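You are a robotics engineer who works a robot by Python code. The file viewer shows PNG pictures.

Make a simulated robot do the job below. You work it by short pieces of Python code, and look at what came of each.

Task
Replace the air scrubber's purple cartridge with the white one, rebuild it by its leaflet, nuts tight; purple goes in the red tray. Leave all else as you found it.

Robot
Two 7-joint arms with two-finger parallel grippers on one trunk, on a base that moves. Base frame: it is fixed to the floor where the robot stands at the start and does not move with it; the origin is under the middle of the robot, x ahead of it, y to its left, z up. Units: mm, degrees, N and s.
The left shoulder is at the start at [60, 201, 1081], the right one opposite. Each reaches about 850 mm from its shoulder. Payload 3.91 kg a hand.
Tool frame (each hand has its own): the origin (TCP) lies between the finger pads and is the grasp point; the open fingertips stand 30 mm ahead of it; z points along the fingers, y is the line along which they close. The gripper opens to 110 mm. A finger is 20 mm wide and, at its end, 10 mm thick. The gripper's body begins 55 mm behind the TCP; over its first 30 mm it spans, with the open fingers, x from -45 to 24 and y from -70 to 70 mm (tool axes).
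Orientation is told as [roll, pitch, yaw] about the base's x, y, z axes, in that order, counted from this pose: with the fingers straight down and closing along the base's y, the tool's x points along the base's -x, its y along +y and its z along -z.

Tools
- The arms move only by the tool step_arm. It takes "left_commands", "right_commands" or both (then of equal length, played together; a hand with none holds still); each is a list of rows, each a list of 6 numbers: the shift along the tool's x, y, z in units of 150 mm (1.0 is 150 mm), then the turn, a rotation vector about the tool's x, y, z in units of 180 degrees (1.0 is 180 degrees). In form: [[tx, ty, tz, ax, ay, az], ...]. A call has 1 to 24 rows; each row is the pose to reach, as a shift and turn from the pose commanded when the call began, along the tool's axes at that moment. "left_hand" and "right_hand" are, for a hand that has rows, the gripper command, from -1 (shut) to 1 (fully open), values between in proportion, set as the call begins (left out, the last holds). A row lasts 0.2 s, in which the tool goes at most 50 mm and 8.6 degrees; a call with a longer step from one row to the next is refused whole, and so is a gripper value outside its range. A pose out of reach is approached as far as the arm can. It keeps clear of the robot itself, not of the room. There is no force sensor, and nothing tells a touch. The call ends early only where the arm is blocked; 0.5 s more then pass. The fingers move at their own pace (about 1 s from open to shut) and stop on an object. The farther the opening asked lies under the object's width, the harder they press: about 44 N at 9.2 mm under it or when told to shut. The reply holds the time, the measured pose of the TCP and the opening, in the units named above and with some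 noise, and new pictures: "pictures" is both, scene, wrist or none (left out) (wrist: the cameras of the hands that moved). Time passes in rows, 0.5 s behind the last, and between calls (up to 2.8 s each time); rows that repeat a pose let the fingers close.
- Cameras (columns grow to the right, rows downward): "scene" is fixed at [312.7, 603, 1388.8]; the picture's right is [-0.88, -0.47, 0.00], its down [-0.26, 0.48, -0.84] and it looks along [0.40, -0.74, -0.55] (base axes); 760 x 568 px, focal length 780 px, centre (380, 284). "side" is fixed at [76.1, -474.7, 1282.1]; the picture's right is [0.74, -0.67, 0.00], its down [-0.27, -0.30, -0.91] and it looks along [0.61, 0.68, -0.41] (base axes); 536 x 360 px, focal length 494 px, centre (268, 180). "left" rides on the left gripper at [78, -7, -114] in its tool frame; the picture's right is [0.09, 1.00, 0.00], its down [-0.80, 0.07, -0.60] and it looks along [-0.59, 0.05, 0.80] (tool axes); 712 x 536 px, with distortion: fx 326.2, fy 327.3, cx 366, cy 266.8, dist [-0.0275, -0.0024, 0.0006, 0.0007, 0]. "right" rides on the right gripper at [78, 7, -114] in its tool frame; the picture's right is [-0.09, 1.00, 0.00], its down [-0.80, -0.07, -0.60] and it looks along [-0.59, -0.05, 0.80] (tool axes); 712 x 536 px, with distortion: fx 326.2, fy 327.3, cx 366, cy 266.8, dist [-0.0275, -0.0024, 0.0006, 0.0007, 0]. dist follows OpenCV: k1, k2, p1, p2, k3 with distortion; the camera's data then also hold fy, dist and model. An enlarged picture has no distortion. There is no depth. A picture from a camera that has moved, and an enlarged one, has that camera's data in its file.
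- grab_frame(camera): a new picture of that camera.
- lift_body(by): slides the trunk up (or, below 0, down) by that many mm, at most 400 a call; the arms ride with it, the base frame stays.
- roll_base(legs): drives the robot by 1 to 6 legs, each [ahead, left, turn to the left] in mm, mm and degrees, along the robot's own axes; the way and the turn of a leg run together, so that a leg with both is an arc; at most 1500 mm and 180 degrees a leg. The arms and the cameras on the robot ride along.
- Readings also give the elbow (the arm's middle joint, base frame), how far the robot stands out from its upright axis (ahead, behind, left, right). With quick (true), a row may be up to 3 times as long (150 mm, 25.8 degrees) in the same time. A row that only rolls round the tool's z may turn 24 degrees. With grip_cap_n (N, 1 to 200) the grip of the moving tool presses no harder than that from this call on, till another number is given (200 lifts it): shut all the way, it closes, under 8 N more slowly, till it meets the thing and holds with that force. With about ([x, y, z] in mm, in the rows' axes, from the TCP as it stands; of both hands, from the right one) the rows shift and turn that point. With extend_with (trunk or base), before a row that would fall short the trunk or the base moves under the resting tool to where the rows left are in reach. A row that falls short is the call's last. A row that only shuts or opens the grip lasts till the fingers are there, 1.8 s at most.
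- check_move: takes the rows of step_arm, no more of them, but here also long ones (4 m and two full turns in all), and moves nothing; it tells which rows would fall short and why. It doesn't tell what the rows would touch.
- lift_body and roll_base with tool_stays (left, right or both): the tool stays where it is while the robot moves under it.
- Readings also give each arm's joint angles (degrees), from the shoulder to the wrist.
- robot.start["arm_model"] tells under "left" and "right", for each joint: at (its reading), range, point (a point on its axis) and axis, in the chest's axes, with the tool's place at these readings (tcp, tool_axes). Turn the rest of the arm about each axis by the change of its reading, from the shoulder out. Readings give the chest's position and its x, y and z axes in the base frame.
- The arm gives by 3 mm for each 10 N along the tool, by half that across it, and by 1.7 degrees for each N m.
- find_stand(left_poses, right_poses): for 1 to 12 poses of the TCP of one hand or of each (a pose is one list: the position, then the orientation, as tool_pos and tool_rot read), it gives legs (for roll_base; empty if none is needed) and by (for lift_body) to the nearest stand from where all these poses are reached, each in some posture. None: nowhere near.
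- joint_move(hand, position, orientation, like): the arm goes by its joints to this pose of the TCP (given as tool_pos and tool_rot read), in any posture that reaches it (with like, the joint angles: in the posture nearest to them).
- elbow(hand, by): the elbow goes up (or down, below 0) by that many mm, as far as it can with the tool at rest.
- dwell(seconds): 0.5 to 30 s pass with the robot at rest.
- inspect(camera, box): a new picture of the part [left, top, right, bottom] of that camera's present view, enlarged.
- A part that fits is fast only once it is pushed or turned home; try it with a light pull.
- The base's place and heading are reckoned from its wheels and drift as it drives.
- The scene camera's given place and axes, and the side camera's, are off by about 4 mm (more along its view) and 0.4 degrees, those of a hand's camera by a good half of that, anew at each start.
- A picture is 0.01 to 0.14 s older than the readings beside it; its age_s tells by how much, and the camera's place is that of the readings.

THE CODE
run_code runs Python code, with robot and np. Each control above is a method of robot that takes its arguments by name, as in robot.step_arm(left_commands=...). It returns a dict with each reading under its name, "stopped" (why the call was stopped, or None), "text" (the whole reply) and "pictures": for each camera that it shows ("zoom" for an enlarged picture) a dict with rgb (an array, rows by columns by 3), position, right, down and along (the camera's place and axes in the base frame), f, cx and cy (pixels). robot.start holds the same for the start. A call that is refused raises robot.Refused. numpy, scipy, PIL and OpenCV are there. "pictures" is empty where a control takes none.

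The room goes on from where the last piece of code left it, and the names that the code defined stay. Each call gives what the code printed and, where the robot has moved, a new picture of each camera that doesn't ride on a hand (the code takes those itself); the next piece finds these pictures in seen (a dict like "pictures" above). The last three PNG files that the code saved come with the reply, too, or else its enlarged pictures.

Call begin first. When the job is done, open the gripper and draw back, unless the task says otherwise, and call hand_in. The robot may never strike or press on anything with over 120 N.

Request:
begin()

```text
The code runs in /workdir/runs/start0.
clock: 0.0
left_tool_pos: [463.4, 135.0, 1115.5]
left_tool_rot: [-0.1, 0.0, 0.0]
left_width: 110.2
left_joint angles: [-19.4, 24.2, 0.5, 86.7, -19.6, 77.0, 25.7]
left_elbow: [191.5, 261.4, 1388.5]
right_tool_pos: [396.9, -197.7, 1054.5]
right_tool_rot: [0.0, 0.0, 0.1]
right_width: 109.8
right_joint angles: [-6.0, 13.5, 4.7, 108.8, -23.2, 63.7, 22.1]
right_elbow: [139.4, -305.3, 1394.2]
trunk travel left (down, up): [-525.0, 65.0]
robot x, y, heading: [1.5, 2.0, 0.3]
stands out: [513.0, 287.0, 337.0, 372.0]
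chest position: [-0.0, 3.4, 1085.8]
chest axes: [[1.0, 0.0, 0.0007], [0.0, 1.0, -0.0021], [-0.0007, 0.0021, 1.0]]
at 0 s; pictures: scene, side
```

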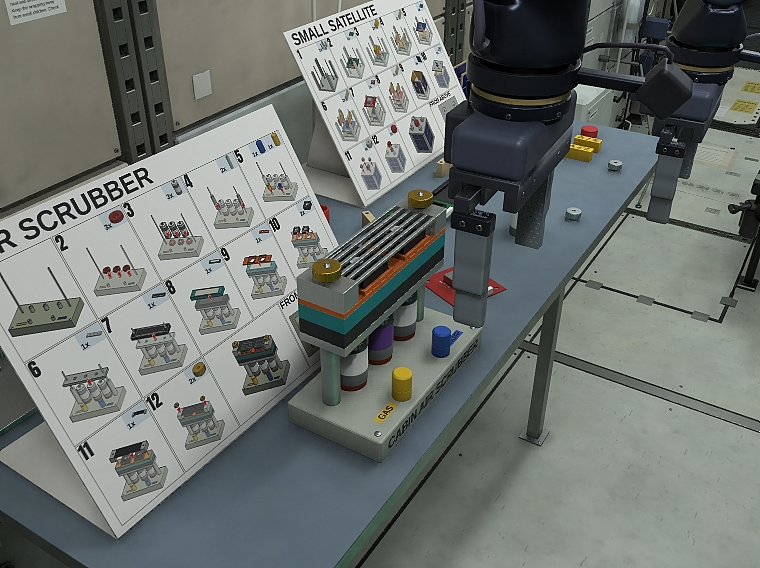

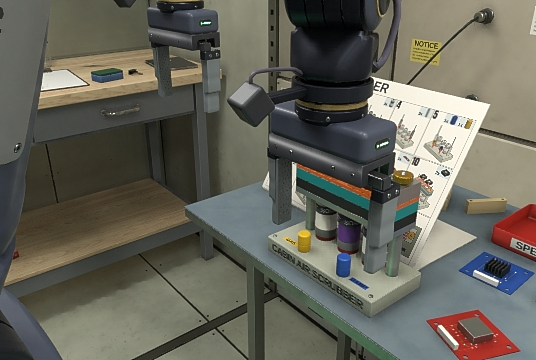

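```python
from PIL import Image
import cv2, json
def save(p,name):
    Image.fromarray(p['rgb']).save(name)
print({k:v for k,v in robot.start.items() if k not in('pictures','text')})
for c in ['left','right']:
    r=robot.grab_frame(camera=c)
    p=r['pictures'][c]; save(p,c+'.png')
    print({k:v for k,v in p.items() if k!='rgb'})
r=robot.inspect(camera='scene',box=[0,100,350,540]); save(r['pictures']['zoom'],'z.png')
```

```text
{'stopped': None, 'clock': 0.0, 'left_tool_pos': [463.4, 135.0, 1115.5], 'left_tool_rot': [-0.1, 0.0, 0.0], 'left_width': 110.2, 'left_joint angles': [-19.4, 24.2, 0.5, 86.7, -19.6, 77.0, 25.7], 'left_elbow': [191.5, 261.4, 1388.5], 'right_tool_pos': [396.9, -197.7, 1054.5], 'right_tool_rot': [0.0, 0.0, 0.1], 'right_width': 109.8, 'right_joint angles': [-6.0, 13.5, 4.7, 108.8, -23.2, 63.7, 22.1], 'right_elbow': [139.4, -305.3, 1394.2], 'trunk travel left (down, up)': [-525.0, 65.0], 'robot x, y, heading': [1.5, 2.0, 0.3], 'stands out': [513.0, 287.0, 337.0, 372.0], 'chest position': [-0.0, 3.4, 1085.8], 'chest axes': [[1.0, 0.0, 0.0007], [0.0, 1.0, -0.0021], [-0.0007, 0.0021, 1.0]], 'arm_model': {'left': {'at': [-19.38, 24.18, 0.54, 86.73, -19.62, 76.96, 25.68], 'range': [[-129.0, 129.0], [-84.0, 118.0], [-147.0, 147.0], [2.0, 152.0], [-164.0, 164.0], [-115.0, 115.0], [-172.0, 172.0]], 'point': [[60.6, 144.3, -155.1], [60.7, 199.1, -3.7], [100.0, 217.7, 87.9], [191.5, 261.1, 301.7], [279.2, 219.0, 279.0], [465.4, 129.6, 230.7], [465.4, 129.9, 160.7]], 'axis': [[0.0006, 0.3409, 0.9401], [0.3315, 0.8868, -0.3218], [-0.387, -0.1833, -0.9037], [0.3396, 0.8828, -0.3245], [-0.8779, 0.4213, 0.2274], [0.4332, 0.9013, 0.0026], [0.0006, -0.0032, 1.0]], 'slides': [False, False, False, False, False, False, False], 'tcp': [465.3, 130.3, 25.7], 'tool_axes':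 [[-1.0, -0.0001, 0.0006], [-0.0001, 1.0, 0.0032], [-0.0006, 0.0032, -1.0]]}, 'right': {'at': [-6.03, 13.45, 4.7, 108.77, -23.25, 63.65, 22.13], 'range': [[-129.0, 129.0], [-84.0, 118.0], [-147.0, 147.0], [2.0, 152.0], [-164.0, 164.0], [-115.0, 115.0], [-172.0, 172.0]], 'point': [[60.6, -148.2, -155.7], [60.7, -203.7, -4.6], [84.2, -235.4, 88.8], [139.1, -309.3, 306.8], [222.0, -275.4, 262.5], [398.0, -203.5, 168.5], [398.0, -203.2, 98.5]], 'axis': [[-0.0006, 0.3449, -0.9387], [-0.1049, 0.9335, 0.343], [0.2319, -0.3125, 0.9212], [-0.1837, 0.9159, 0.3569], [0.8298, 0.3391, -0.4432], [-0.3768, 0.9263, 0.0034], [-0.0007, 0.0033, -1.0]], 'slides': [False, False, False, False, False, False, False], 'tcp': [397.9, -202.8, -36.5], 'tool_axes': [[-1.0, -0.0001, 0.0007], [-0.0001, 1.0, 0.0033], [-0.0007, 0.0033, -1.0]]}}}
{'position': array([ 386.5,  127.4, 1229. ]), 'right': array([-8.760e-02,  9.961e-01, -5.000e-04]), 'down': array([0.8004, 0.0706, 0.5952]), 'along': array([ 0.593 ,  0.0517, -0.8035]), 'f': 326.2, 'cx': 366.0, 'cy': 266.8, 'fy': 327.3, 'dist': array([-0.0275, -0.0024,  0.0006,  0.0007,  0.    ]), 'model': 'radial', 'age_s': 0.092}
{'position': array([ 321. , -191.9, 1169.3]), 'right': array([ 0.0875,  0.9961, -0.0025]), 'down': array([ 0.8009, -0.0689,  0.5948]), 'along': array([ 0.5923, -0.054 , -0.8039]), 'f': 326.2, 'cx': 366.0, 'cy': 266.8, 'fy': 327.3, 'dist': array([-0.0275, -0.0024,  0.0006,  0.0007,  0.    ]), 'model': 'radial', 'age_s': 0.094}
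at 0 s; pictures: left.png, right.png, z.png
```

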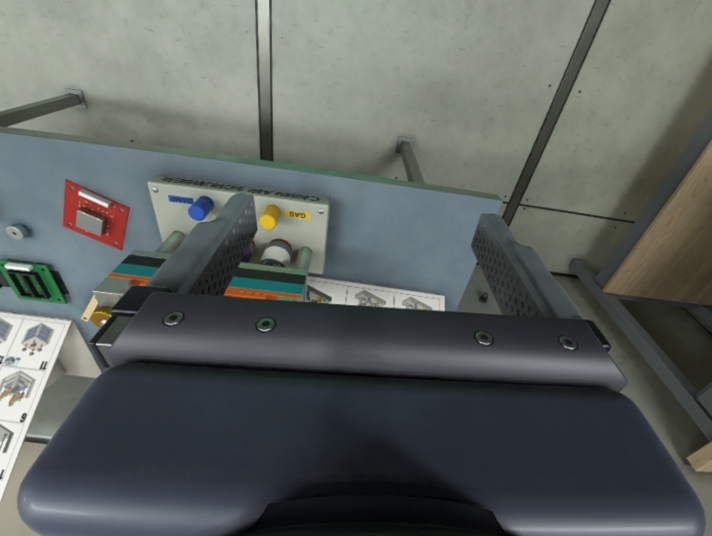

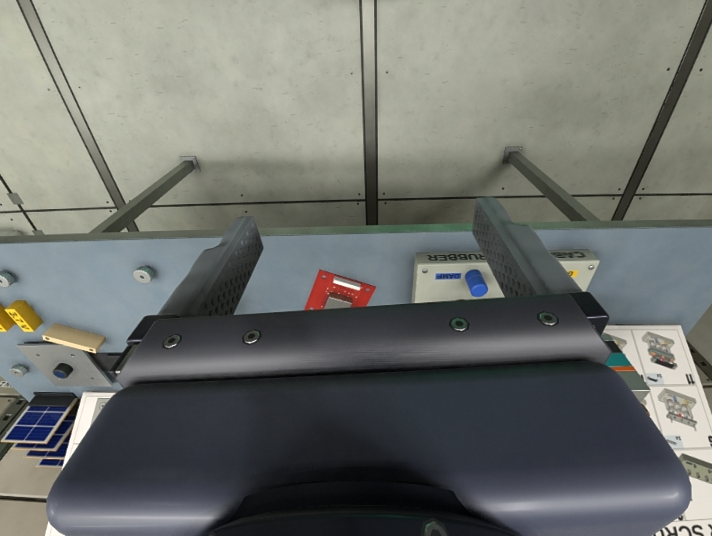

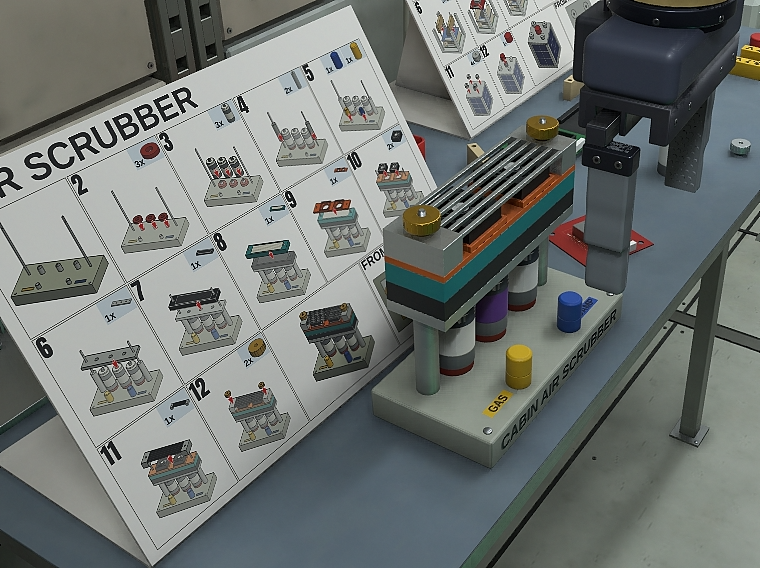

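```python
def zoom(cam,box,name):
    r=robot.inspect(camera=cam,box=box); p=r['pictures']['zoom']; save(p,name); return p
zoom('scene',[0,200,170,350],'z1.png')
zoom('scene',[150,120,340,280],'z2.png')
zoom('scene',[30,290,210,430],'z3.png')
```

```text
at 0 s; pictures: z1.png, z2.png, z3.png
```

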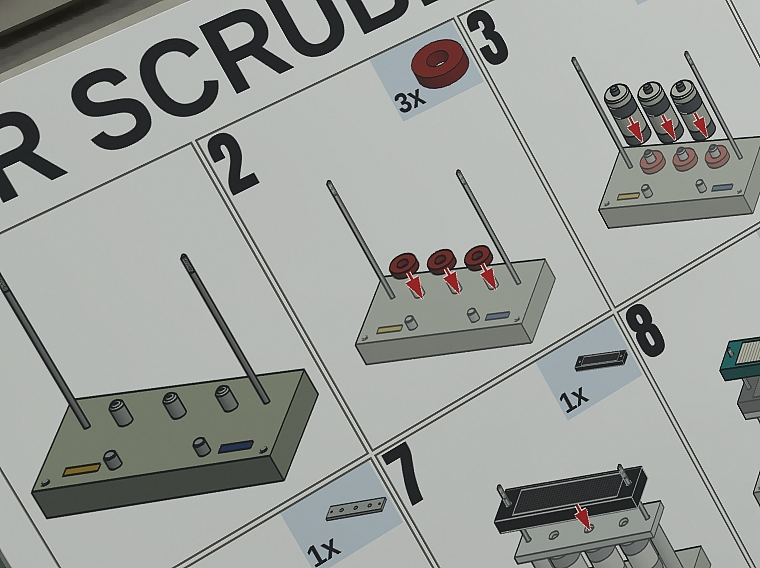

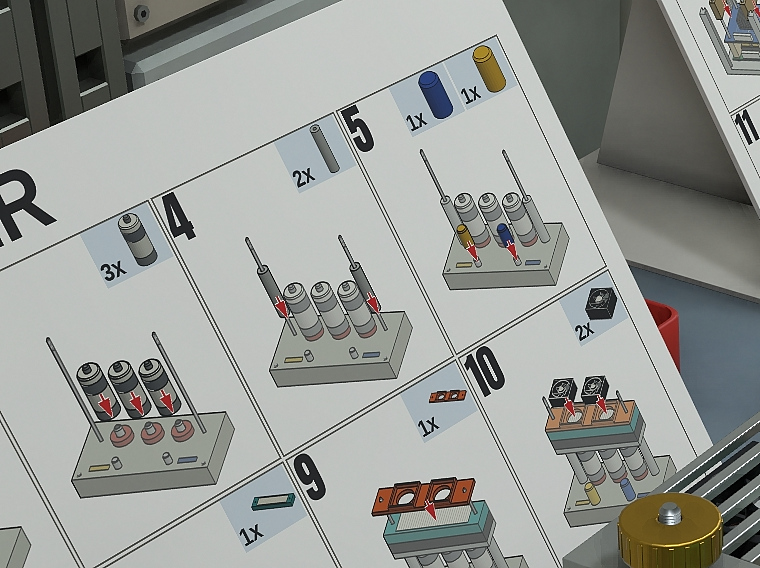

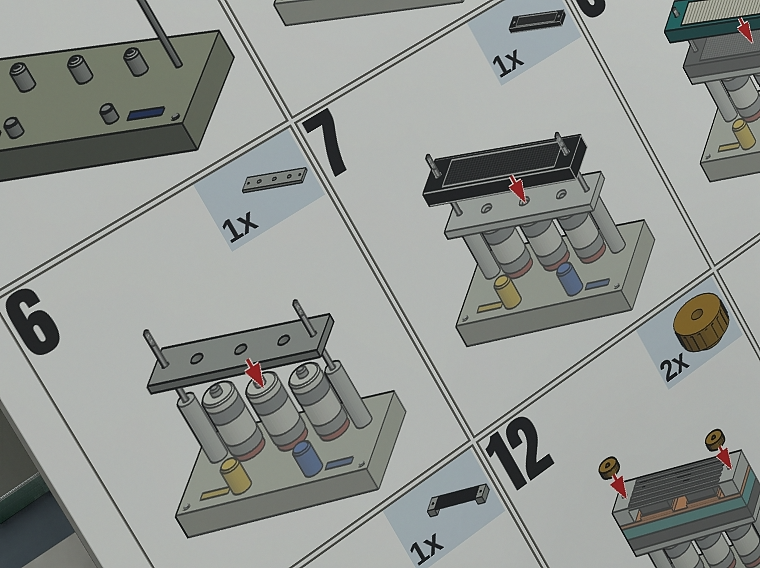

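```python
zoom('scene',[175,195,345,340],'z1.png')
zoom('scene',[70,355,250,515],'z2.png')
zoom('scene',[200,290,340,410],'z3.png')
```

```text
at 0 s; pictures: z1.png, z2.png, z3.png
```

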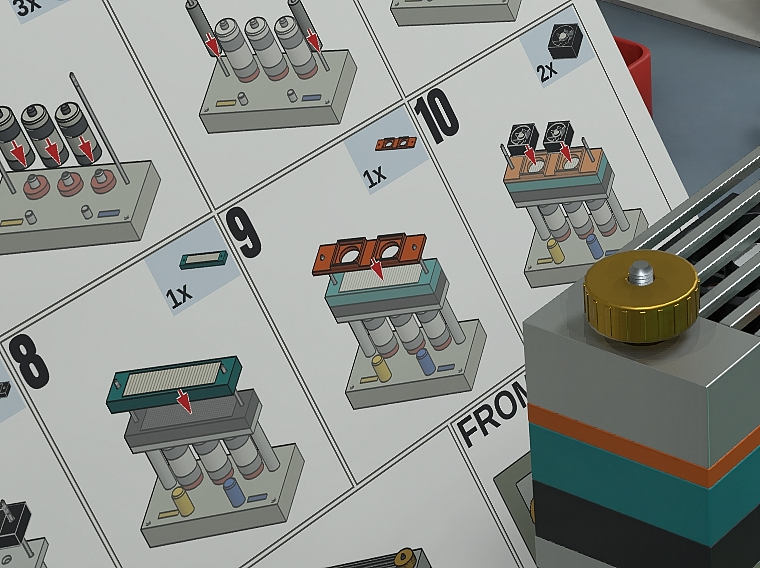

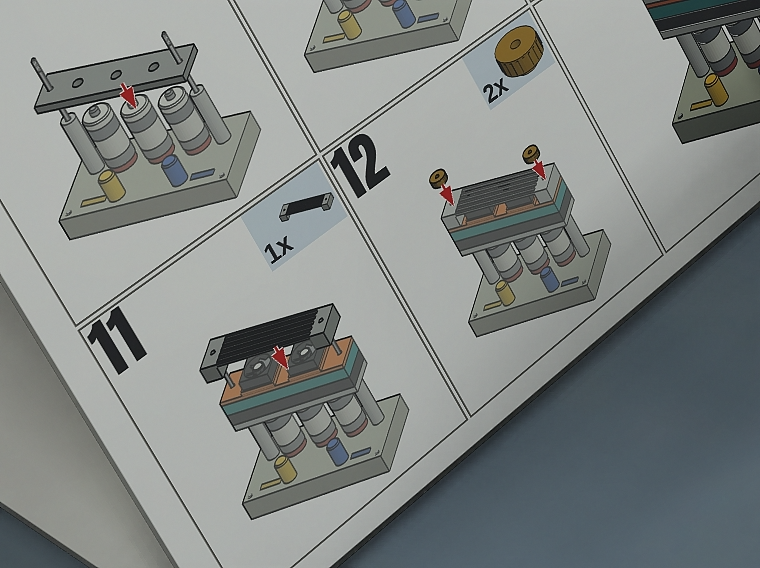

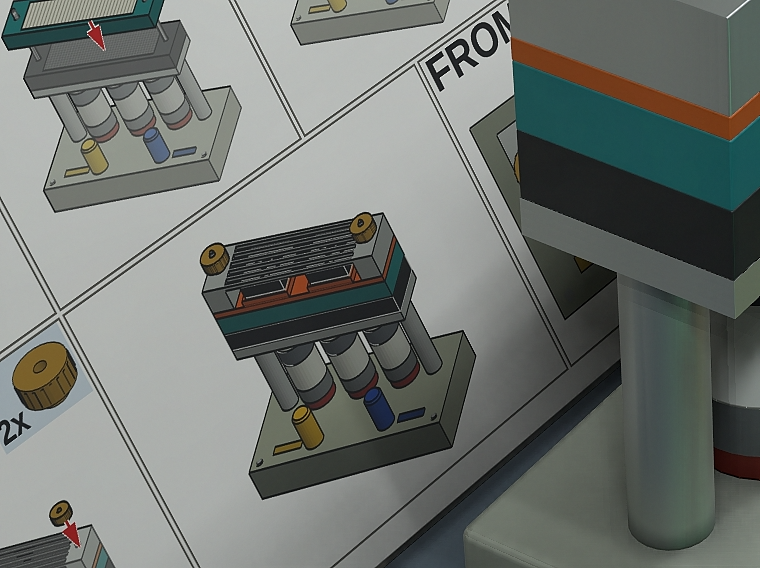

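```python
zoom('scene',[270,170,500,470],'z1.png')
zoom('side',[250,150,430,320],'z2.png')
zoom('side',[400,170,536,360],'z3.png')
```

```text
at 0 s; pictures: z1.png, z2.png, z3.png
```

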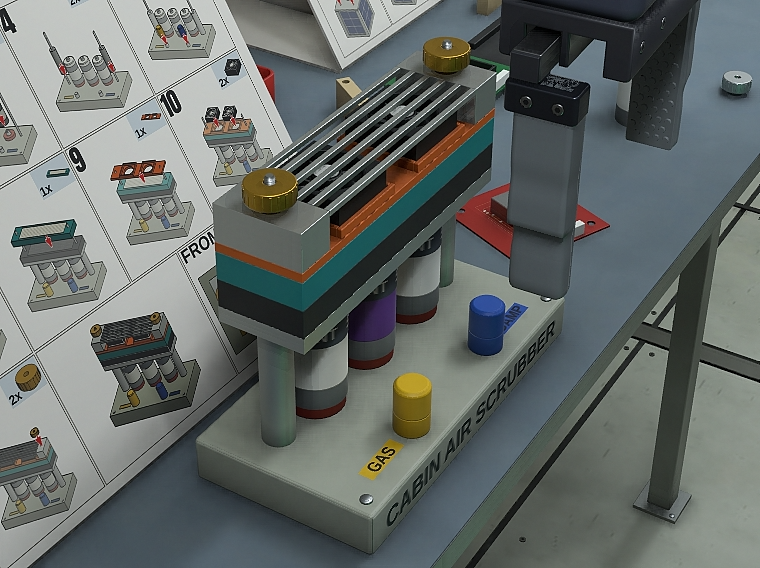

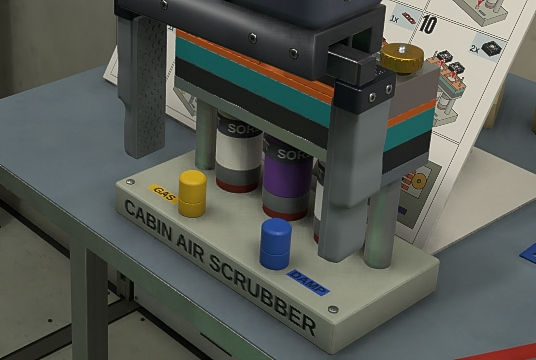

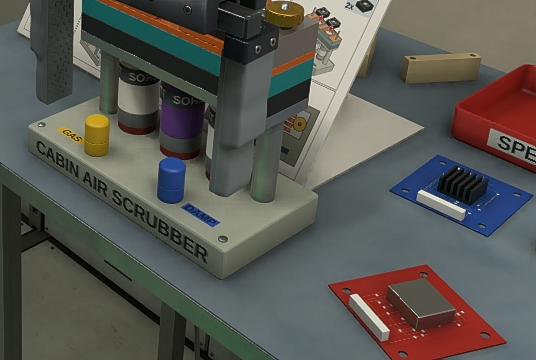

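```python
from scipy.spatial.transform import Rotation as Rot
np.set_printoptions(precision=1,suppress=True)
R0=np.diag([-1.,1,-1])
def rpy2R(rpy): return Rot.from_euler('xyz',rpy,degrees=True).as_matrix()@R0
def R2rpy(R): return Rot.from_matrix(R@R0.T).as_euler('xyz',degrees=True)
def ray(p,uv):
    u,v=uv
    if 'dist' in p and p.get('dist') is not None and np.any(p['dist']):
        K=np.array([[p['f'],0,p['cx']],[0,p.get('fy',p['f']),p['cy']],[0,0,1.]])
        x,y=cv2.undistortPoints(np.array([[[u,v]]],float),K,np.array(p['dist'],float))[0,0]
    else:
        x=(u-p['cx'])/p['f']; y=(v-p['cy'])/p.get('fy',p['f'])
    d=np.array(p['along'])+x*np.array(p['right'])+y*np.array(p['down'])
    return np.array(p['position'],float),d/np.linalg.norm(d)
def onz(p,uv,z):
    o,d=ray(p,uv); return o+d*(z-o[2])/d[2]
def tri(*obs):
    A=np.zeros((3,3));b=np.zeros(3);rs=[]
    for p,uv in obs:
        o,d=ray(p,uv);M=np.eye(3)-np.outer(d,d);A+=M;b+=M@o;rs.append((o,M))
    X=np.linalg.solve(A,b)
    return X,[round(float(np.linalg.norm(M@(X-o))),1) for o,M in rs]
def proj(p,X):
    X=np.atleast_2d(np.array(X,float))-np.array(p['position'])
    B=np.array([p['right'],p['down'],p['along']],float)
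    c=X@np.linalg.inv(B)
    x=c[:,0]/c[:,2];y=c[:,1]/c[:,2]
    if p.get('dist') is not None and np.any(p['dist']):
        k1,k2,p1,p2,k3=p['dist'];r2=x*x+y*y;k=1+k1*r2+k2*r2**2+k3*r2**3
        x,y=x*k+2*p1*x*y+p2*(r2+2*x*x),y*k+p1*(r2+2*y*y)+2*p2*x*y
    return np.c_[p['cx']+p['f']*x,p['cy']+p.get('fy',p['f'])*y]
S0=robot.start['pictures']['scene'];D0=robot.start['pictures']['side']
zs=zoom('scene',[270,170,500,470],'z1.png'); zd=zoom('side',[250,150,430,320],'z2.png')
print({k:v for k,v in zs.items() if k!='rgb'})
print('yellow top',tri((zs,(412,384)),(zd,(192,177))))
print('blue top',tri((zs,(487,304)),(zd,(276,226))))
print('nutR rod top',tri((zs,(447,43)),(zd,(402,47))))
print('screw L',tri((zs,(366,499)),(zd,(130,182))))
print('screw R',tri((zs,(546,298)),(zd,(333,310))))
print('base corner FL bottom',tri((zs,(372,553)),(zd,(117,212))))
print('base corner FL top',tri((zs,(372,516)),(zd,(116,182))))
import os
os.remove('z1.png');os.remove('z2.png')
```

```text
{'position': array([ 312.7,  603. , 1388.8]), 'right': array([-0.9, -0.5,  0. ]), 'down': array([-0.3,  0.5, -0.8]), 'along': array([ 0.4, -0.7, -0.5]), 'f': 1477.3, 'cx': 370.5, 'cy': 215.8, 'age_s': 0.093}
yellow top (array([602.2,  22.7, 857.5]), [4.7, 4.7])
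blue top (array([597.1, -67.6, 856.9]), [5.0, 5.0])
nutR rod top (array([ 653.2, -119.4,  998.5]), [6.1, 6.1])
screw L (array([596.1,  88.2, 827.1]), [4.4, 4.4])
screw R (array([ 583.6, -132.4,  824.7]), [5.5, 5.5])
base corner FL bottom (array([588.3,  96.1, 797.1]), [4.4, 4.4])
base corner FL top (array([587.8,  97.1, 826.3]), [4.6, 4.6])
at 0 s; pictures: 014_zoom.png, 015_zoom.png
```

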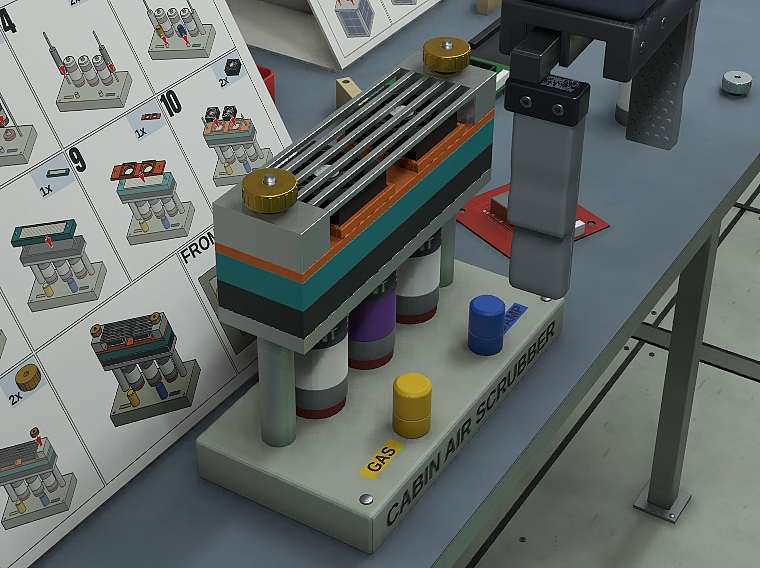

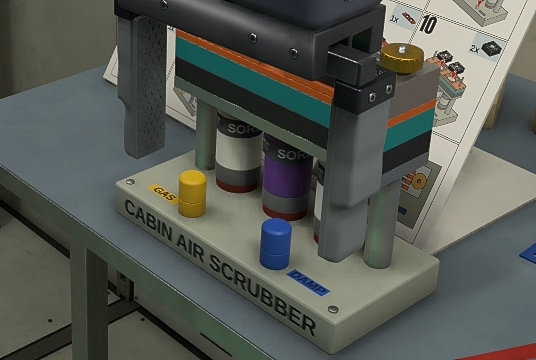

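```python
last={}
def upd(r):
    for k,v in r.items():
        if k not in('pictures','text'): last[k]=v
    return r
for i in range(6):
    r=upd(robot.dwell(seconds=0.5)); print(r['left_tool_pos'],r['left_tool_rot'],r['right_tool_pos'],r['right_tool_rot'],r['left_width'],r['chest position'])
print(r['text'])
r=robot.grab_frame(camera='left'); print(r.keys(), r['text'])
print(repr(r['pictures']['left']['right'][0]))
import time
```

```text
[463.3, 135.1, 1115.7] [-0.1, -0.1, 0.0] [396.6, -197.7, 1054.1] [-0.1, -0.1, 0.1] 110.2 [-0.0, 3.2, 1085.8]
[463.2, 135.2, 1115.7] [-0.1, -0.1, 0.0] [396.6, -197.5, 1054.1] [-0.1, -0.1, 0.1] 110.2 [-0.0, 3.3, 1085.8]
[463.2, 135.2, 1115.7] [-0.1, -0.1, 0.0] [396.6, -197.5, 1054.1] [-0.1, -0.1, 0.1] 110.2 [-0.0, 3.4, 1085.8]
[463.2, 135.2, 1115.7] [-0.1, -0.1, 0.0] [396.6, -197.5, 1054.1] [-0.1, -0.1, 0.1] 110.2 [-0.0, 3.4, 1085.8]
[463.2, 135.2, 1115.7] [-0.1, -0.1, 0.0] [396.6, -197.5, 1054.1] [-0.1, -0.1, 0.1] 110.2 [-0.0, 3.4, 1085.8]
[463.2, 135.2, 1115.7] [-0.1, -0.1, 0.0] [396.6, -197.5, 1054.1] [-0.1, -0.1, 0.1] 110.2 [-0.0, 3.4, 1085.8]
clock: 3.1
left_tool_pos: [463.2, 135.2, 1115.7]
left_tool_rot: [-0.1, -0.1, 0.0]
left_width: 110.2
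left_joint angles: [-19.3, 24.1, 0.5, 86.8, -19.6, 76.9, 25.6]
left_elbow: [190.7, 263.0, 1386.1]
right_tool_pos: [396.6, -197.5, 1054.1]
right_tool_rot: [-0.1, -0.1, 0.1]
right_width: 109.8
right_joint angles: [-6.1, 13.5, 4.7, 108.9, -23.3, 63.6, 22.3]
right_elbow: [139.4, -305.3, 1394.2]
trunk travel left (down, up): [-525.0, 65.0]
robot x, y, heading: [1.5, 2.0, 0.3]
stands out: [513.0, 287.0, 338.0, 371.0]
chest position: [-0.0, 3.4, 1085.8]
chest axes: [[1.0, 0.0, 0.0007], [0.0, 1.0, -0.0021], [-0.0007, 0.0021, 1.0]]
dict_keys(['stopped', 'text', 'taken', 'pictures']) taken
np.float64(-0.0876)
at 3 s; pictures: scene, side
```

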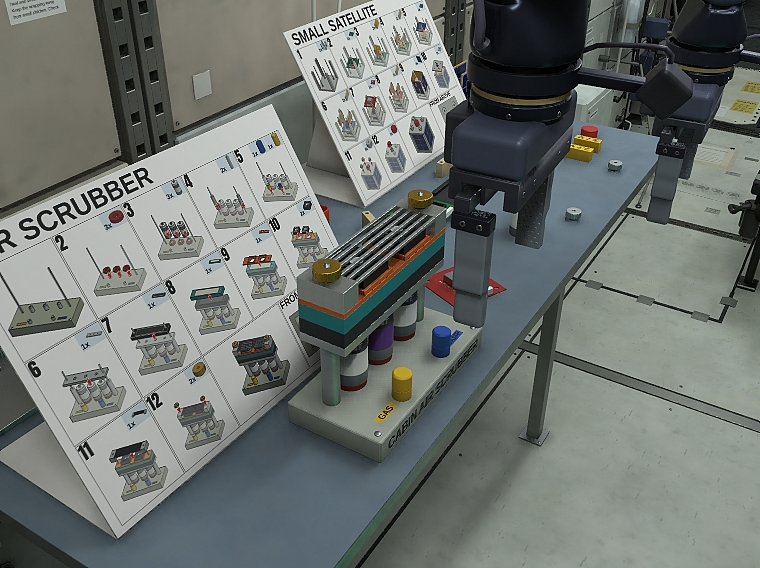

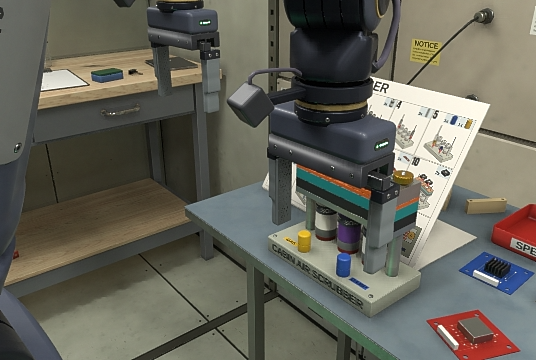

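```python
def meas(h): return np.array(last[h+'_tool_pos'],float), rpy2R(last[h+'_tool_rot'])
cmd={h:meas(h) for h in('left','right')}
def sync(h): cmd[h]=meas(h)
def rowof(h,p,R):
    p0,Rc=cmd[h]
    return list(Rc.T@(np.array(p,float)-p0)/150)+list(Rot.from_matrix(Rc.T@R).as_rotvec()/np.pi)
def interp(p0,Ra,p1,Rb,step=40,astep=8):
    rv=Rot.from_matrix(Ra.T@Rb).as_rotvec(); ang=np.degrees(np.linalg.norm(rv))
    n=max(1,int(np.ceil(np.linalg.norm(p1-p0)/step-1e-9)),int(np.ceil(ang/astep-1e-9)))
    return [(p0+(p1-p0)*k/n,Ra@Rot.from_rotvec(rv*k/n).as_matrix()) for k in range(1,n+1)]
def status(h):
    p,R=meas(h); pc,Rc=cmd[h]
    e=np.degrees(Rot.from_matrix(R@Rc.T).as_rotvec())
    return f"{h} pos {p} rot {last[h+'_tool_rot']} w {last[h+'_width']} err {p-pc} rerr {e} q {last[h+'_joint angles']}"
class Stop(Exception): pass
def play(h,poses,grip=None,cap=None,verbose=True,**kw):
    for i in range(0,len(poses),24):
        ch=poses[i:i+24]
        a={h+'_commands':[[float(x) for x in rowof(h,p,R)] for p,R in ch]}
        if grip is not None and i==0: a[h+'_hand']=float(grip)
        if cap is not None and i==0: a['grip_cap_n']=cap
        a.update(kw)
        r=upd(robot.step_arm(**a))
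        cmd[h]=(np.array(ch[-1][0],float),ch[-1][1])
        if r['stopped']:
            print('STOPPED',r['stopped']); print(status(h)); sync(h); raise Stop(r['stopped'])
    if verbose: print(status(h))
    return r
def asR(rot,h):
    if rot is None: return cmd[h][1]
    rot=np.array(rot,float)
    return rot if rot.shape==(3,3) else rpy2R(rot)
def move(h,p=None,rot=None,grip=None,cap=None,step=40,astep=8,hold=0,verbose=True,**kw):
    p=cmd[h][0] if p is None else np.array(p,float)
    R=asR(rot,h)
    poses=interp(cmd[h][0],cmd[h][1],p,R,step,astep)+[(p,R)]*hold
    return play(h,poses,grip,cap,verbose,**kw)
def rel(h,d,**kw): return move(h,cmd[h][0]+np.array(d,float),**kw)
def check(h,p,rot=None):
    r=robot.check_move(**{h+'_commands':[[float(x) for x in rowof(h,p,asR(rot,h))]]}); print(r['text'])
def g(w): return float(np.clip(w/55-1,-1,1))
def grip(h,w,cap=None,verbose=True): return play(h,[cmd[h]],g(w),cap,verbose)
def snap(c,name=None):
    p=robot.grab_frame(camera=c)['pictures'][c]
    if name: save(p,name)
    return p
check('right',[540,-350,1200],[0,0,0]); check('left',[540,200,1200],[0,0,0])
move('right',[400,-220,1200],[0,0,0]); move('right',[560,-350,1200],[0,0,0])
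move('left',[463,200,1200],[0,0,0]);move('left',[540,200,1200],[0,0,0])
pr1=snap('right','right.png');pl1=snap('left','left.png')
print(last['chest position'])
```

```text
every row is in reach
every row is in reach
right pos [ 402.7 -221.6 1196.4] rot [-0.1, -0.1, 0.1] w 109.8 err [ 2.7 -1.6 -3.6] rerr [-0.1 -0.1  0.1] q [-8.4, 7.3, 6.5, 88.4, -20.2, 89.7, 15.9]
right pos [ 563.1 -352.6 1197. ] rot [-0.1, 0.0, 0.1] w 109.8 err [ 3.1 -2.6 -3. ] rerr [-0.1 -0.   0.1] q [4.6, 36.8, 0.7, 38.5, -20.9, 102.4, -9.0]
left pos [ 464.1  199.1 1197.5] rot [0.1, 0.2, 0.0] w 110.2 err [ 1.1 -0.9 -2.5] rerr [ 0.1  0.2 -0. ] q [-16.2, 19.0, -0.5, 75.2, -19.3, 91.5, 16.2]
left pos [ 542.8  197.5 1198.6] rot [0.1, 0.2, 0.0] w 110.2 err [ 2.8 -2.5 -1.4] rerr [ 0.1  0.2 -0. ] q [-14.0, 33.3, -1.2, 53.9, -19.2, 97.2, 11.3]
[0.5, 3.2, 1085.9]
at 10 s; pictures: scene, side, right.png, left.png
```

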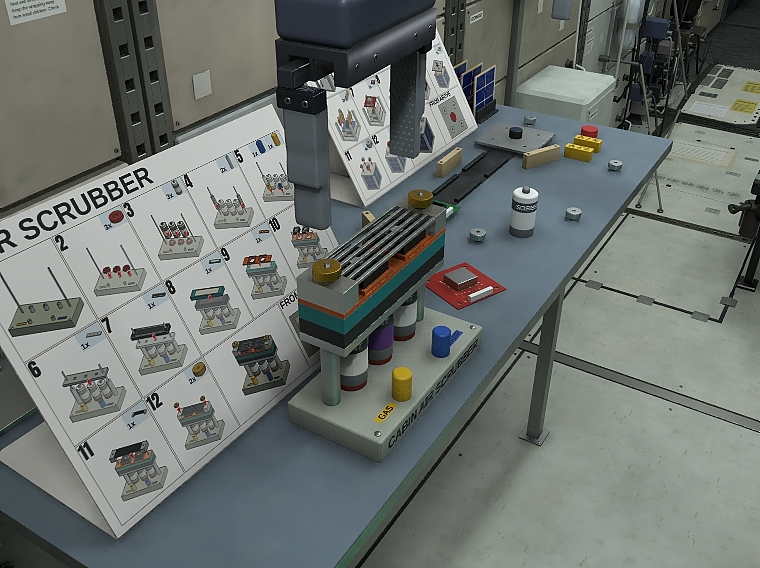

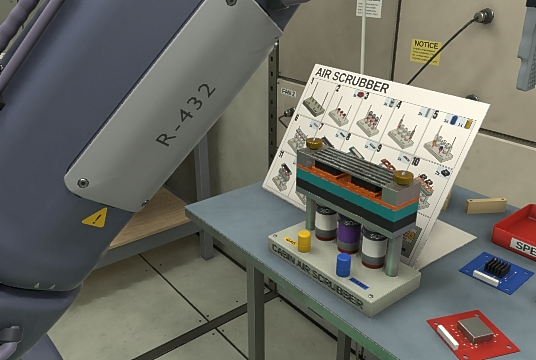

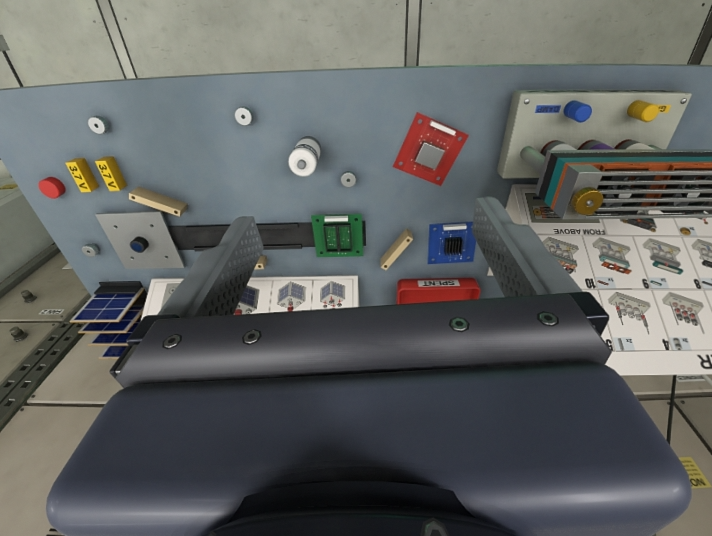

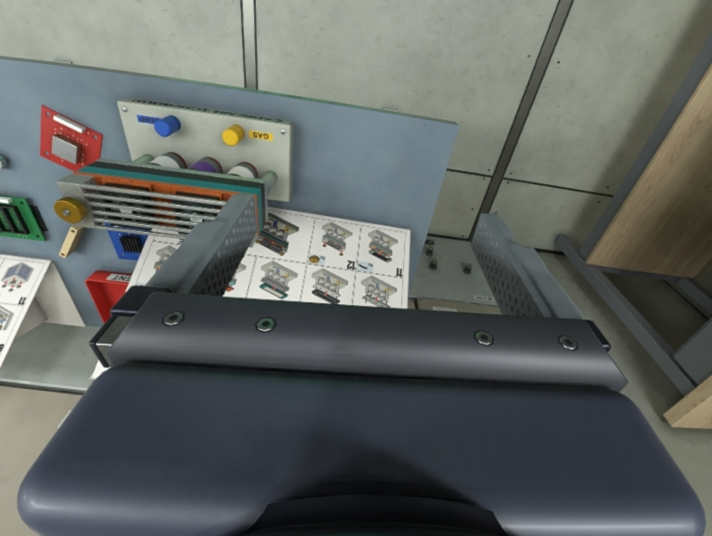

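```python
upd(robot.dwell(seconds=1)); print(status('left'));print(status('right'))
def ortho(p,z,x0,x1,y0,y1,s=1.0,name=None,grid=50):
    # picture: up=+x, left=+y ; s px/mm
    xs=np.arange(x1,x0,-1/s);ys=np.arange(y1,y0,-1/s)
    X,Y=np.meshgrid(xs,ys,indexing='ij')
    uv=proj(p,np.c_[X.ravel(),Y.ravel(),np.full(X.size,z)]).astype(np.float32)
    im=cv2.remap(p['rgb'],uv[:,0].reshape(X.shape),uv[:,1].reshape(X.shape),cv2.INTER_CUBIC)
    im=np.ascontiguousarray(im)
    if grid:
        ov=im.copy()
        for x in np.arange(np.ceil(x0/grid)*grid,x1,grid):
            r=int(round((x1-x)*s));cv2.line(ov,(0,r),(im.shape[1],r),(255,255,0),1)
        for y in np.arange(np.ceil(y0/grid)*grid,y1,grid):
            c=int(round((y1-y)*s));cv2.line(ov,(c,0),(c,im.shape[0]),(255,255,0),1)
        im=cv2.addWeighted(ov,0.3,im,0.7,0)
        for x in np.arange(np.ceil(x0/grid)*grid,x1,grid):
            cv2.putText(im,str(int(x)),(2,int((x1-x)*s)-2),0,0.4,(255,255,0),1)
        for y in np.arange(np.ceil(y0/grid)*grid,y1,grid):
            cv2.putText(im,str(int(y)),(int((y1-y)*s)+2,12),0,0.4,(255,255,0),1)
    if name: Image.fromarray(im).save(name)
    return im
pr1=snap('right');pl1=snap('left')
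ortho(pr1,797,480,1050,-950,100,1.2,'o1.png');ortho(pl1,797,480,1050,-400,450,1.2,'o2.png')
ortho(seen['scene'],797,480,1050,-700,450,1.1,'o3.png');
```

```text
left pos [ 542.9  197.5 1198.7] rot [0.1, 0.1, 0.0] w 110.2 err [ 2.9 -2.5 -1.3] rerr [ 0.1  0.1 -0. ] q [-14.0, 33.3, -1.2, 54.0, -19.2, 97.1, 11.3]
right pos [ 561.7 -353.9 1197.6] rot [-0.1, 0.0, 0.1] w 109.8 err [ 1.7 -3.9 -2.4] rerr [-0.1 -0.   0.1] q [4.5, 36.9, 0.7, 38.3, -20.9, 102.5, -9.0]
at 11 s; pictures: scene, side, o1.png, o2.png, o3.png
```

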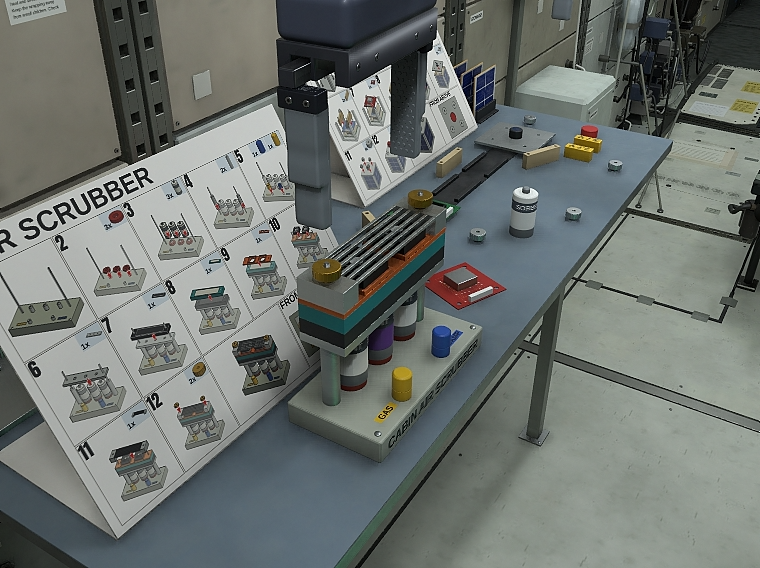

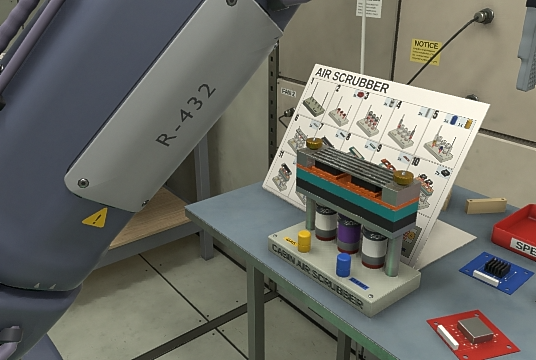

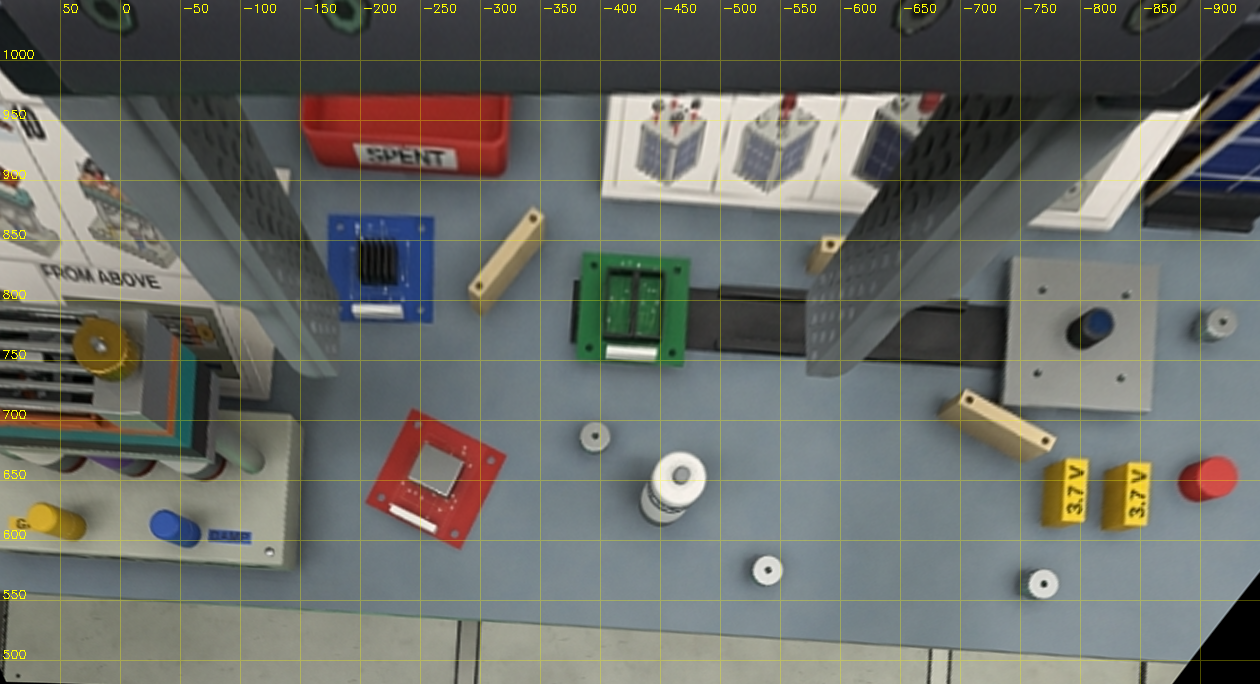

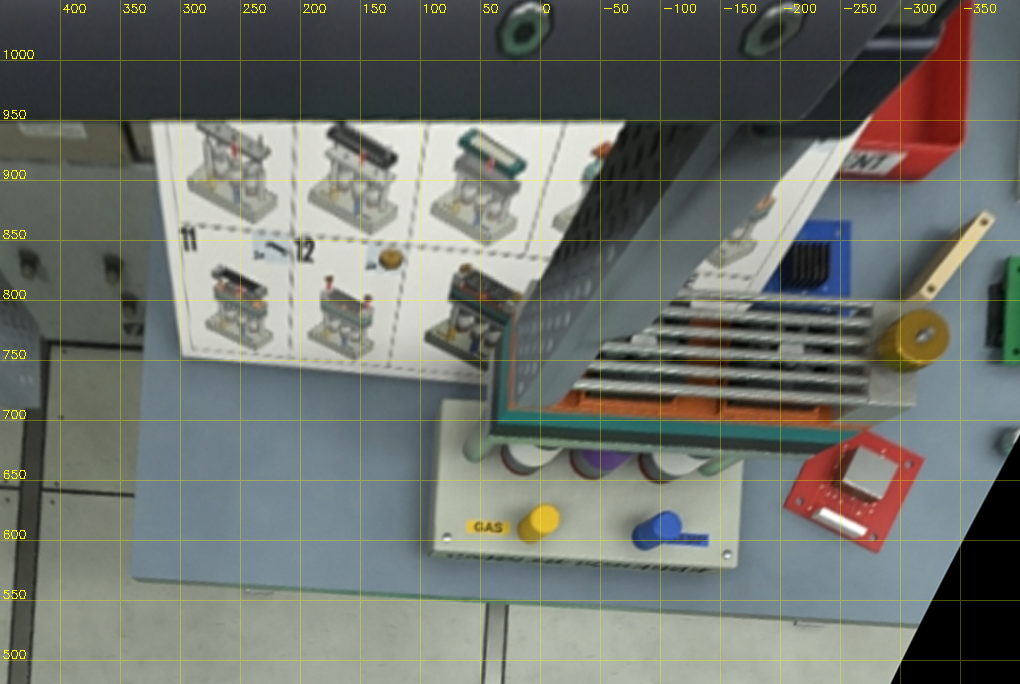

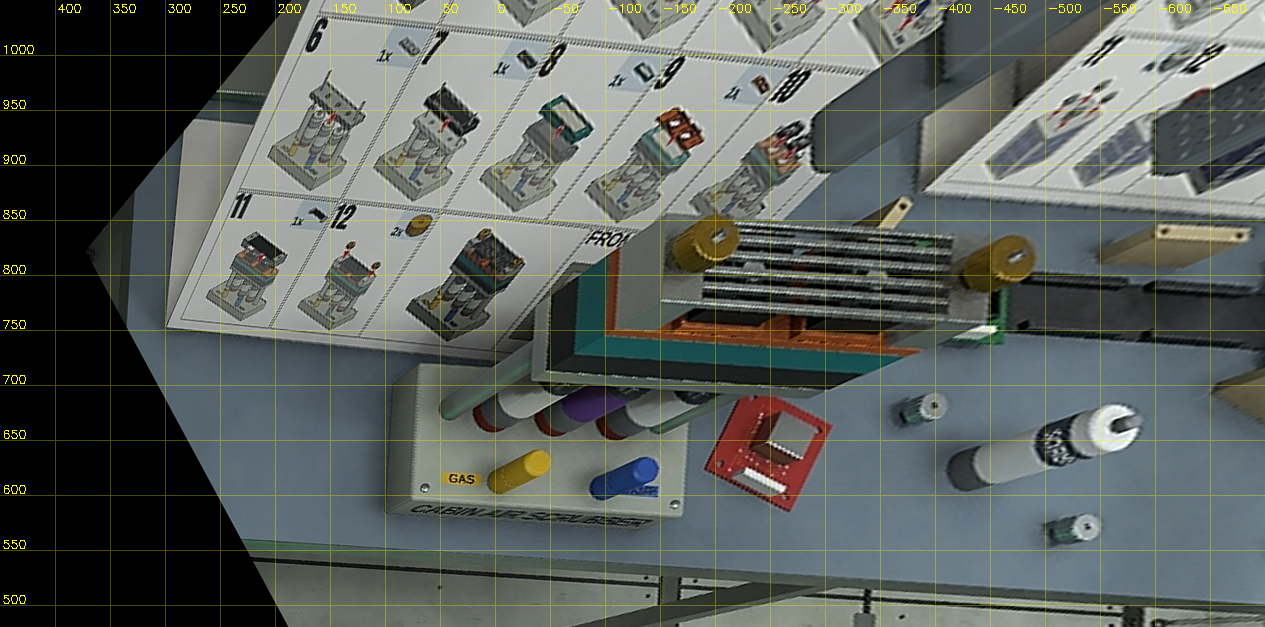

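```python
print('leg',onz(seen['scene'],(535,437),0))
move('right',[470,-300,1200],[0,25,0])
print(cmd['right'][1])
p=snap('right','right.png')
ortho(p,0,-200,1100,-800,800,0.6,'o1.png',100)
print(last['stands out'])
```

```text
leg [ 649.1 -837.8    0. ]
right pos [ 492.5 -315.4 1200.3] rot [-0.2, 17.8, -0.1] w 109.8 err [ 22.5 -15.4   0.3] rerr [-0.2 -7.2 -0. ] q [-19.4, 38.9, -47.1, 46.8, 2.6, 114.3, -18.9]
[[-0.9  0.  -0.4]
 [-0.   1.  -0. ]
 [ 0.4 -0.  -0.9]]
[612.0, 287.0, 326.0, 385.0]
at 13 s; pictures: scene, side, right.png, o1.png
```

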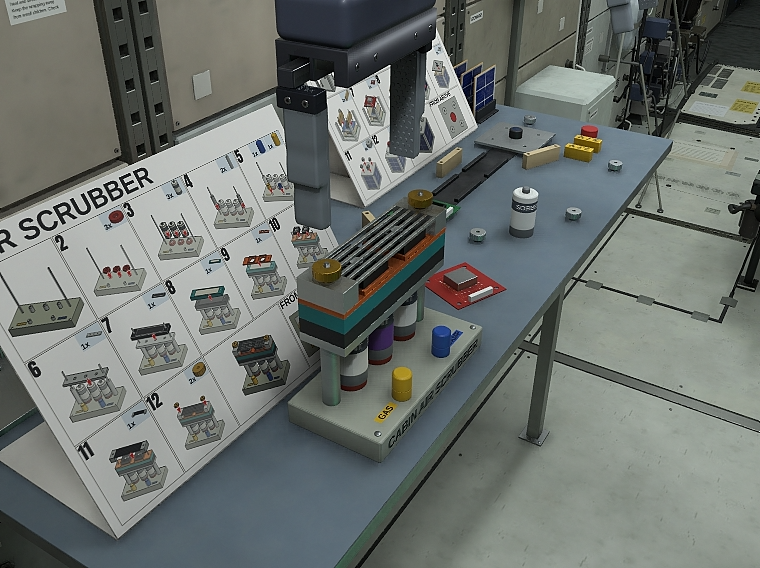

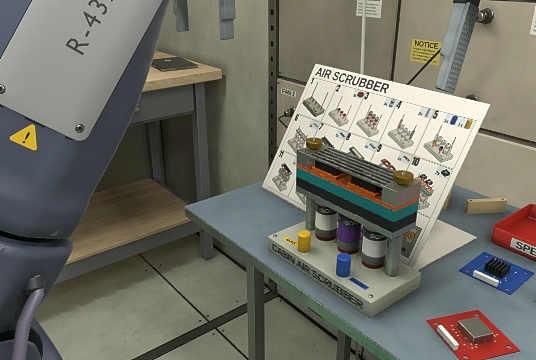

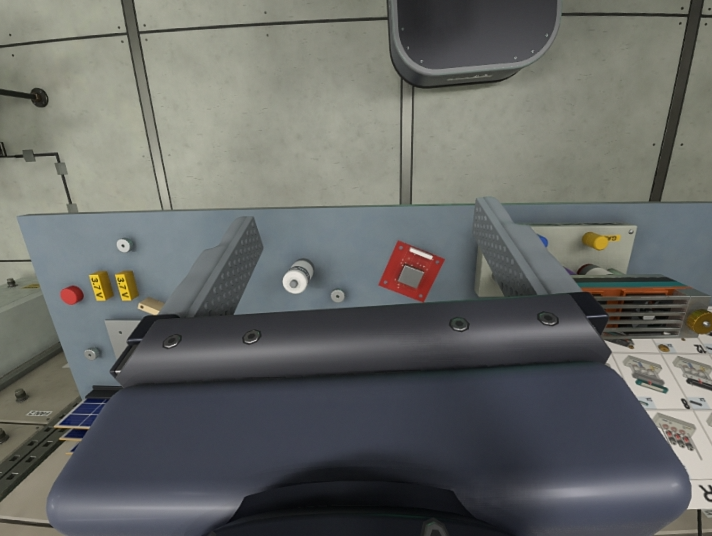

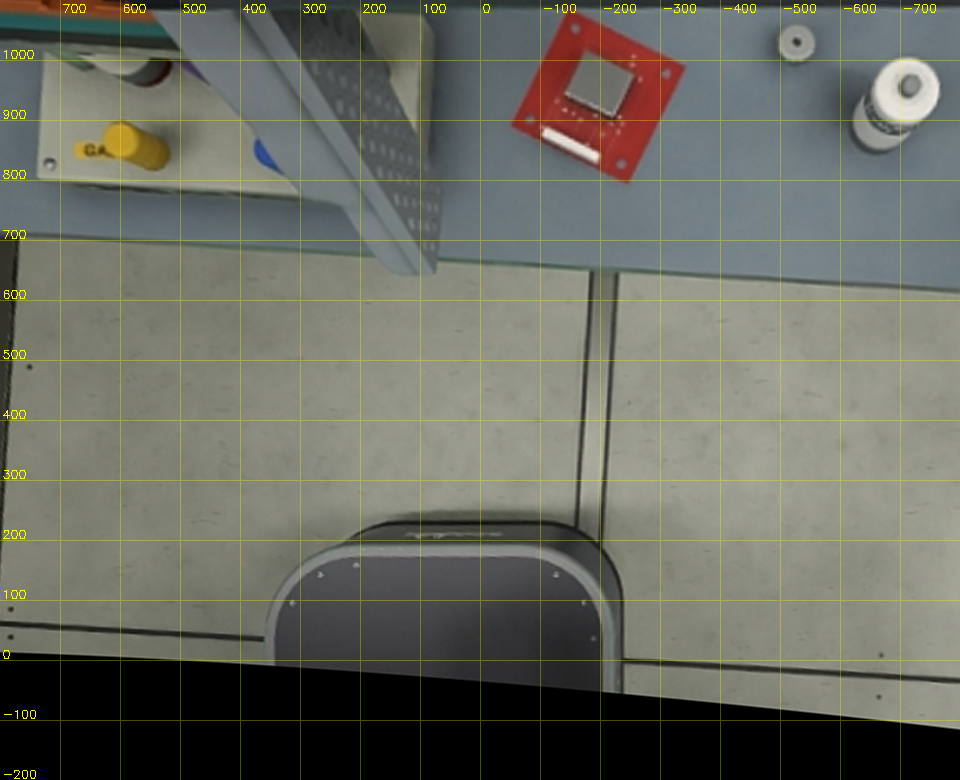

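```python
r=upd(robot.step_arm(right_commands=[[0,0,0,0,0,0]])); print(r['text'][-400:]); print(status('right'))
sync('right')
def play(h,poses,grip=None,cap=None,verbose=True,**kw):
    for i in range(0,len(poses),24):
        ch=poses[i:i+24]
        a={h+'_commands':[[float(x) for x in rowof(h,p,R)] for p,R in ch]}
        if grip is not None and i==0: a[h+'_hand']=float(grip)
        if cap is not None and i==0: a['grip_cap_n']=cap
        a.update(kw)
        r=upd(robot.step_arm(**a)); last['text']=r['text']
        cmd[h]=(np.array(ch[-1][0],float),ch[-1][1])
        extra=[l for l in r['text'].split('\n') if l.split(':')[0] not in robot.start]
        if extra: print('NOTE',extra)
        p,R=meas(h)
        bad=np.linalg.norm(p-cmd[h][0])>12 or np.degrees(Rot.from_matrix(R@cmd[h][1].T).magnitude())>4
        if r['stopped'] or bad:
            print('STOPPED',r['stopped']); print(status(h)); sync(h); raise Stop(r['stopped'])
    if verbose: print(status(h))
    return r
move('right',[380,-300,1170],[0,0,0])
move('left',[380,250,1170],[0,0,0])
```

```text
t_joint angles: [-19.4, 38.9, -47.1, 46.7, 2.6, 114.4, -18.9]
right_elbow: [259.6, -225.5, 1350.3]
right joints allow a turn about the tool's z of: [190.0, -160.0]
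trunk travel left (down, up): [-525.0, 65.0]
robot x, y, heading: [1.5, 2.0, 0.3]
stands out: [612.0, 287.0, 326.0, 385.0]
chest position: [-0.6, 2.5, 1084.2]
chest axes: [[1.0, 0.0, 0.0001], [0.0, 1.0, -0.0023], [-0.0001, 0.0023, 1.0]]
right pos [ 492.6 -315.2 1200.2] rot [-0.2, 17.8, -0.1] w 109.8 err [ 22.6 -15.2   0.2] rerr [-0.2 -7.2 -0. ] q [-19.4, 38.9, -47.1, 46.7, 2.6, 114.4, -18.9]
NOTE ["right joints allow a turn about the tool's z of: [170.0, -170.0]"]
right pos [ 378.3 -298.7 1169.5] rot [-0.1, 0.2, -0.1] w 109.8 err [-1.7  1.3 -0.5] rerr [-0.1  0.2 -0.1] q [-49.6, 2.4, -50.4, 94.1, -18.3, 84.7, 1.2]
NOTE ["left joints allow a turn about the tool's z of: [180.0, -160.0]"]
left pos [ 381.3  249.8 1168.3] rot [0.1, 0.1, 0.0] w 110.2 err [ 1.3 -0.2 -1.7] rerr [ 0.1  0.1 -0. ] q [-12.2, 3.2, -2.3, 95.8, -19.9, 84.9, 12.4]
at 16 s; pictures: scene, side
```

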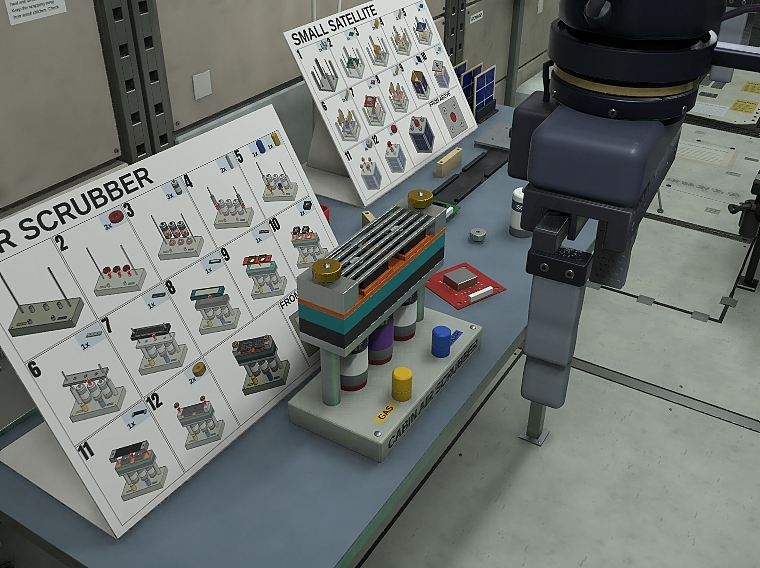

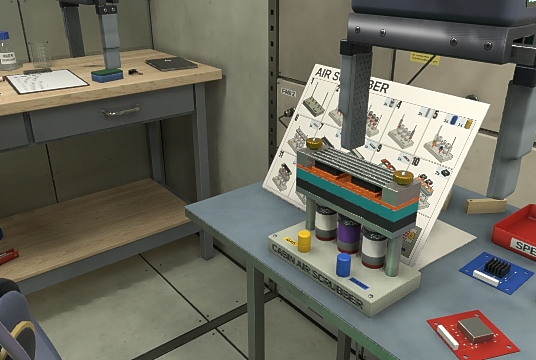

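```python
print('leaflet top right',tri((seen['scene'],(273,104)),(seen['side'],(490,103))))
r=upd(robot.roll_base(legs=[[220,0,0]])); print(r['text'])
sync('left');sync('right')
print({k:v for k,v in r['pictures']['scene'].items() if k!='rgb'})
```

```text
leaflet top right (array([ 859.6, -135.4, 1063.6]), [7.8, 7.8])
clock: 18.2
left_tool_pos: [598.2, 248.0, 1169.2]
left_tool_rot: [0.1, 0.2, 0.1]
left_width: 110.2
left_joint angles: [-12.3, 3.0, -2.3, 95.9, -19.9, 85.1, 12.4]
left_elbow: [293.6, 312.0, 1397.1]
right_tool_pos: [597.8, -300.8, 1170.7]
right_tool_rot: [-0.1, 0.5, 0.1]
right_width: 109.8
right_joint angles: [-49.6, 2.3, -50.2, 93.9, -18.2, 85.0, 1.2]
right_elbow: [285.9, -310.4, 1399.0]
trunk travel left (down, up): [-524.0, 66.0]
robot x, y, heading: [215.0, -5.1, 0.4]
stands out: [428.0, 287.0, 383.0, 369.0]
chest position: [217.4, 0.6, 1083.5]
chest axes: [[1.0, 0.0019, -0.0016], [-0.0019, 1.0, -0.0017], [0.0016, 0.0017, 1.0]]
{'position': array([ 312.7,  603. , 1388.8]), 'right': array([-0.9, -0.5,  0. ]), 'down': array([-0.3,  0.5, -0.8]), 'along': array([ 0.4, -0.7, -0.5]), 'f': 780.3, 'cx': 380.0, 'cy': 284.0, 'age_s': 0.095}
at 18 s; pictures: scene, side
```

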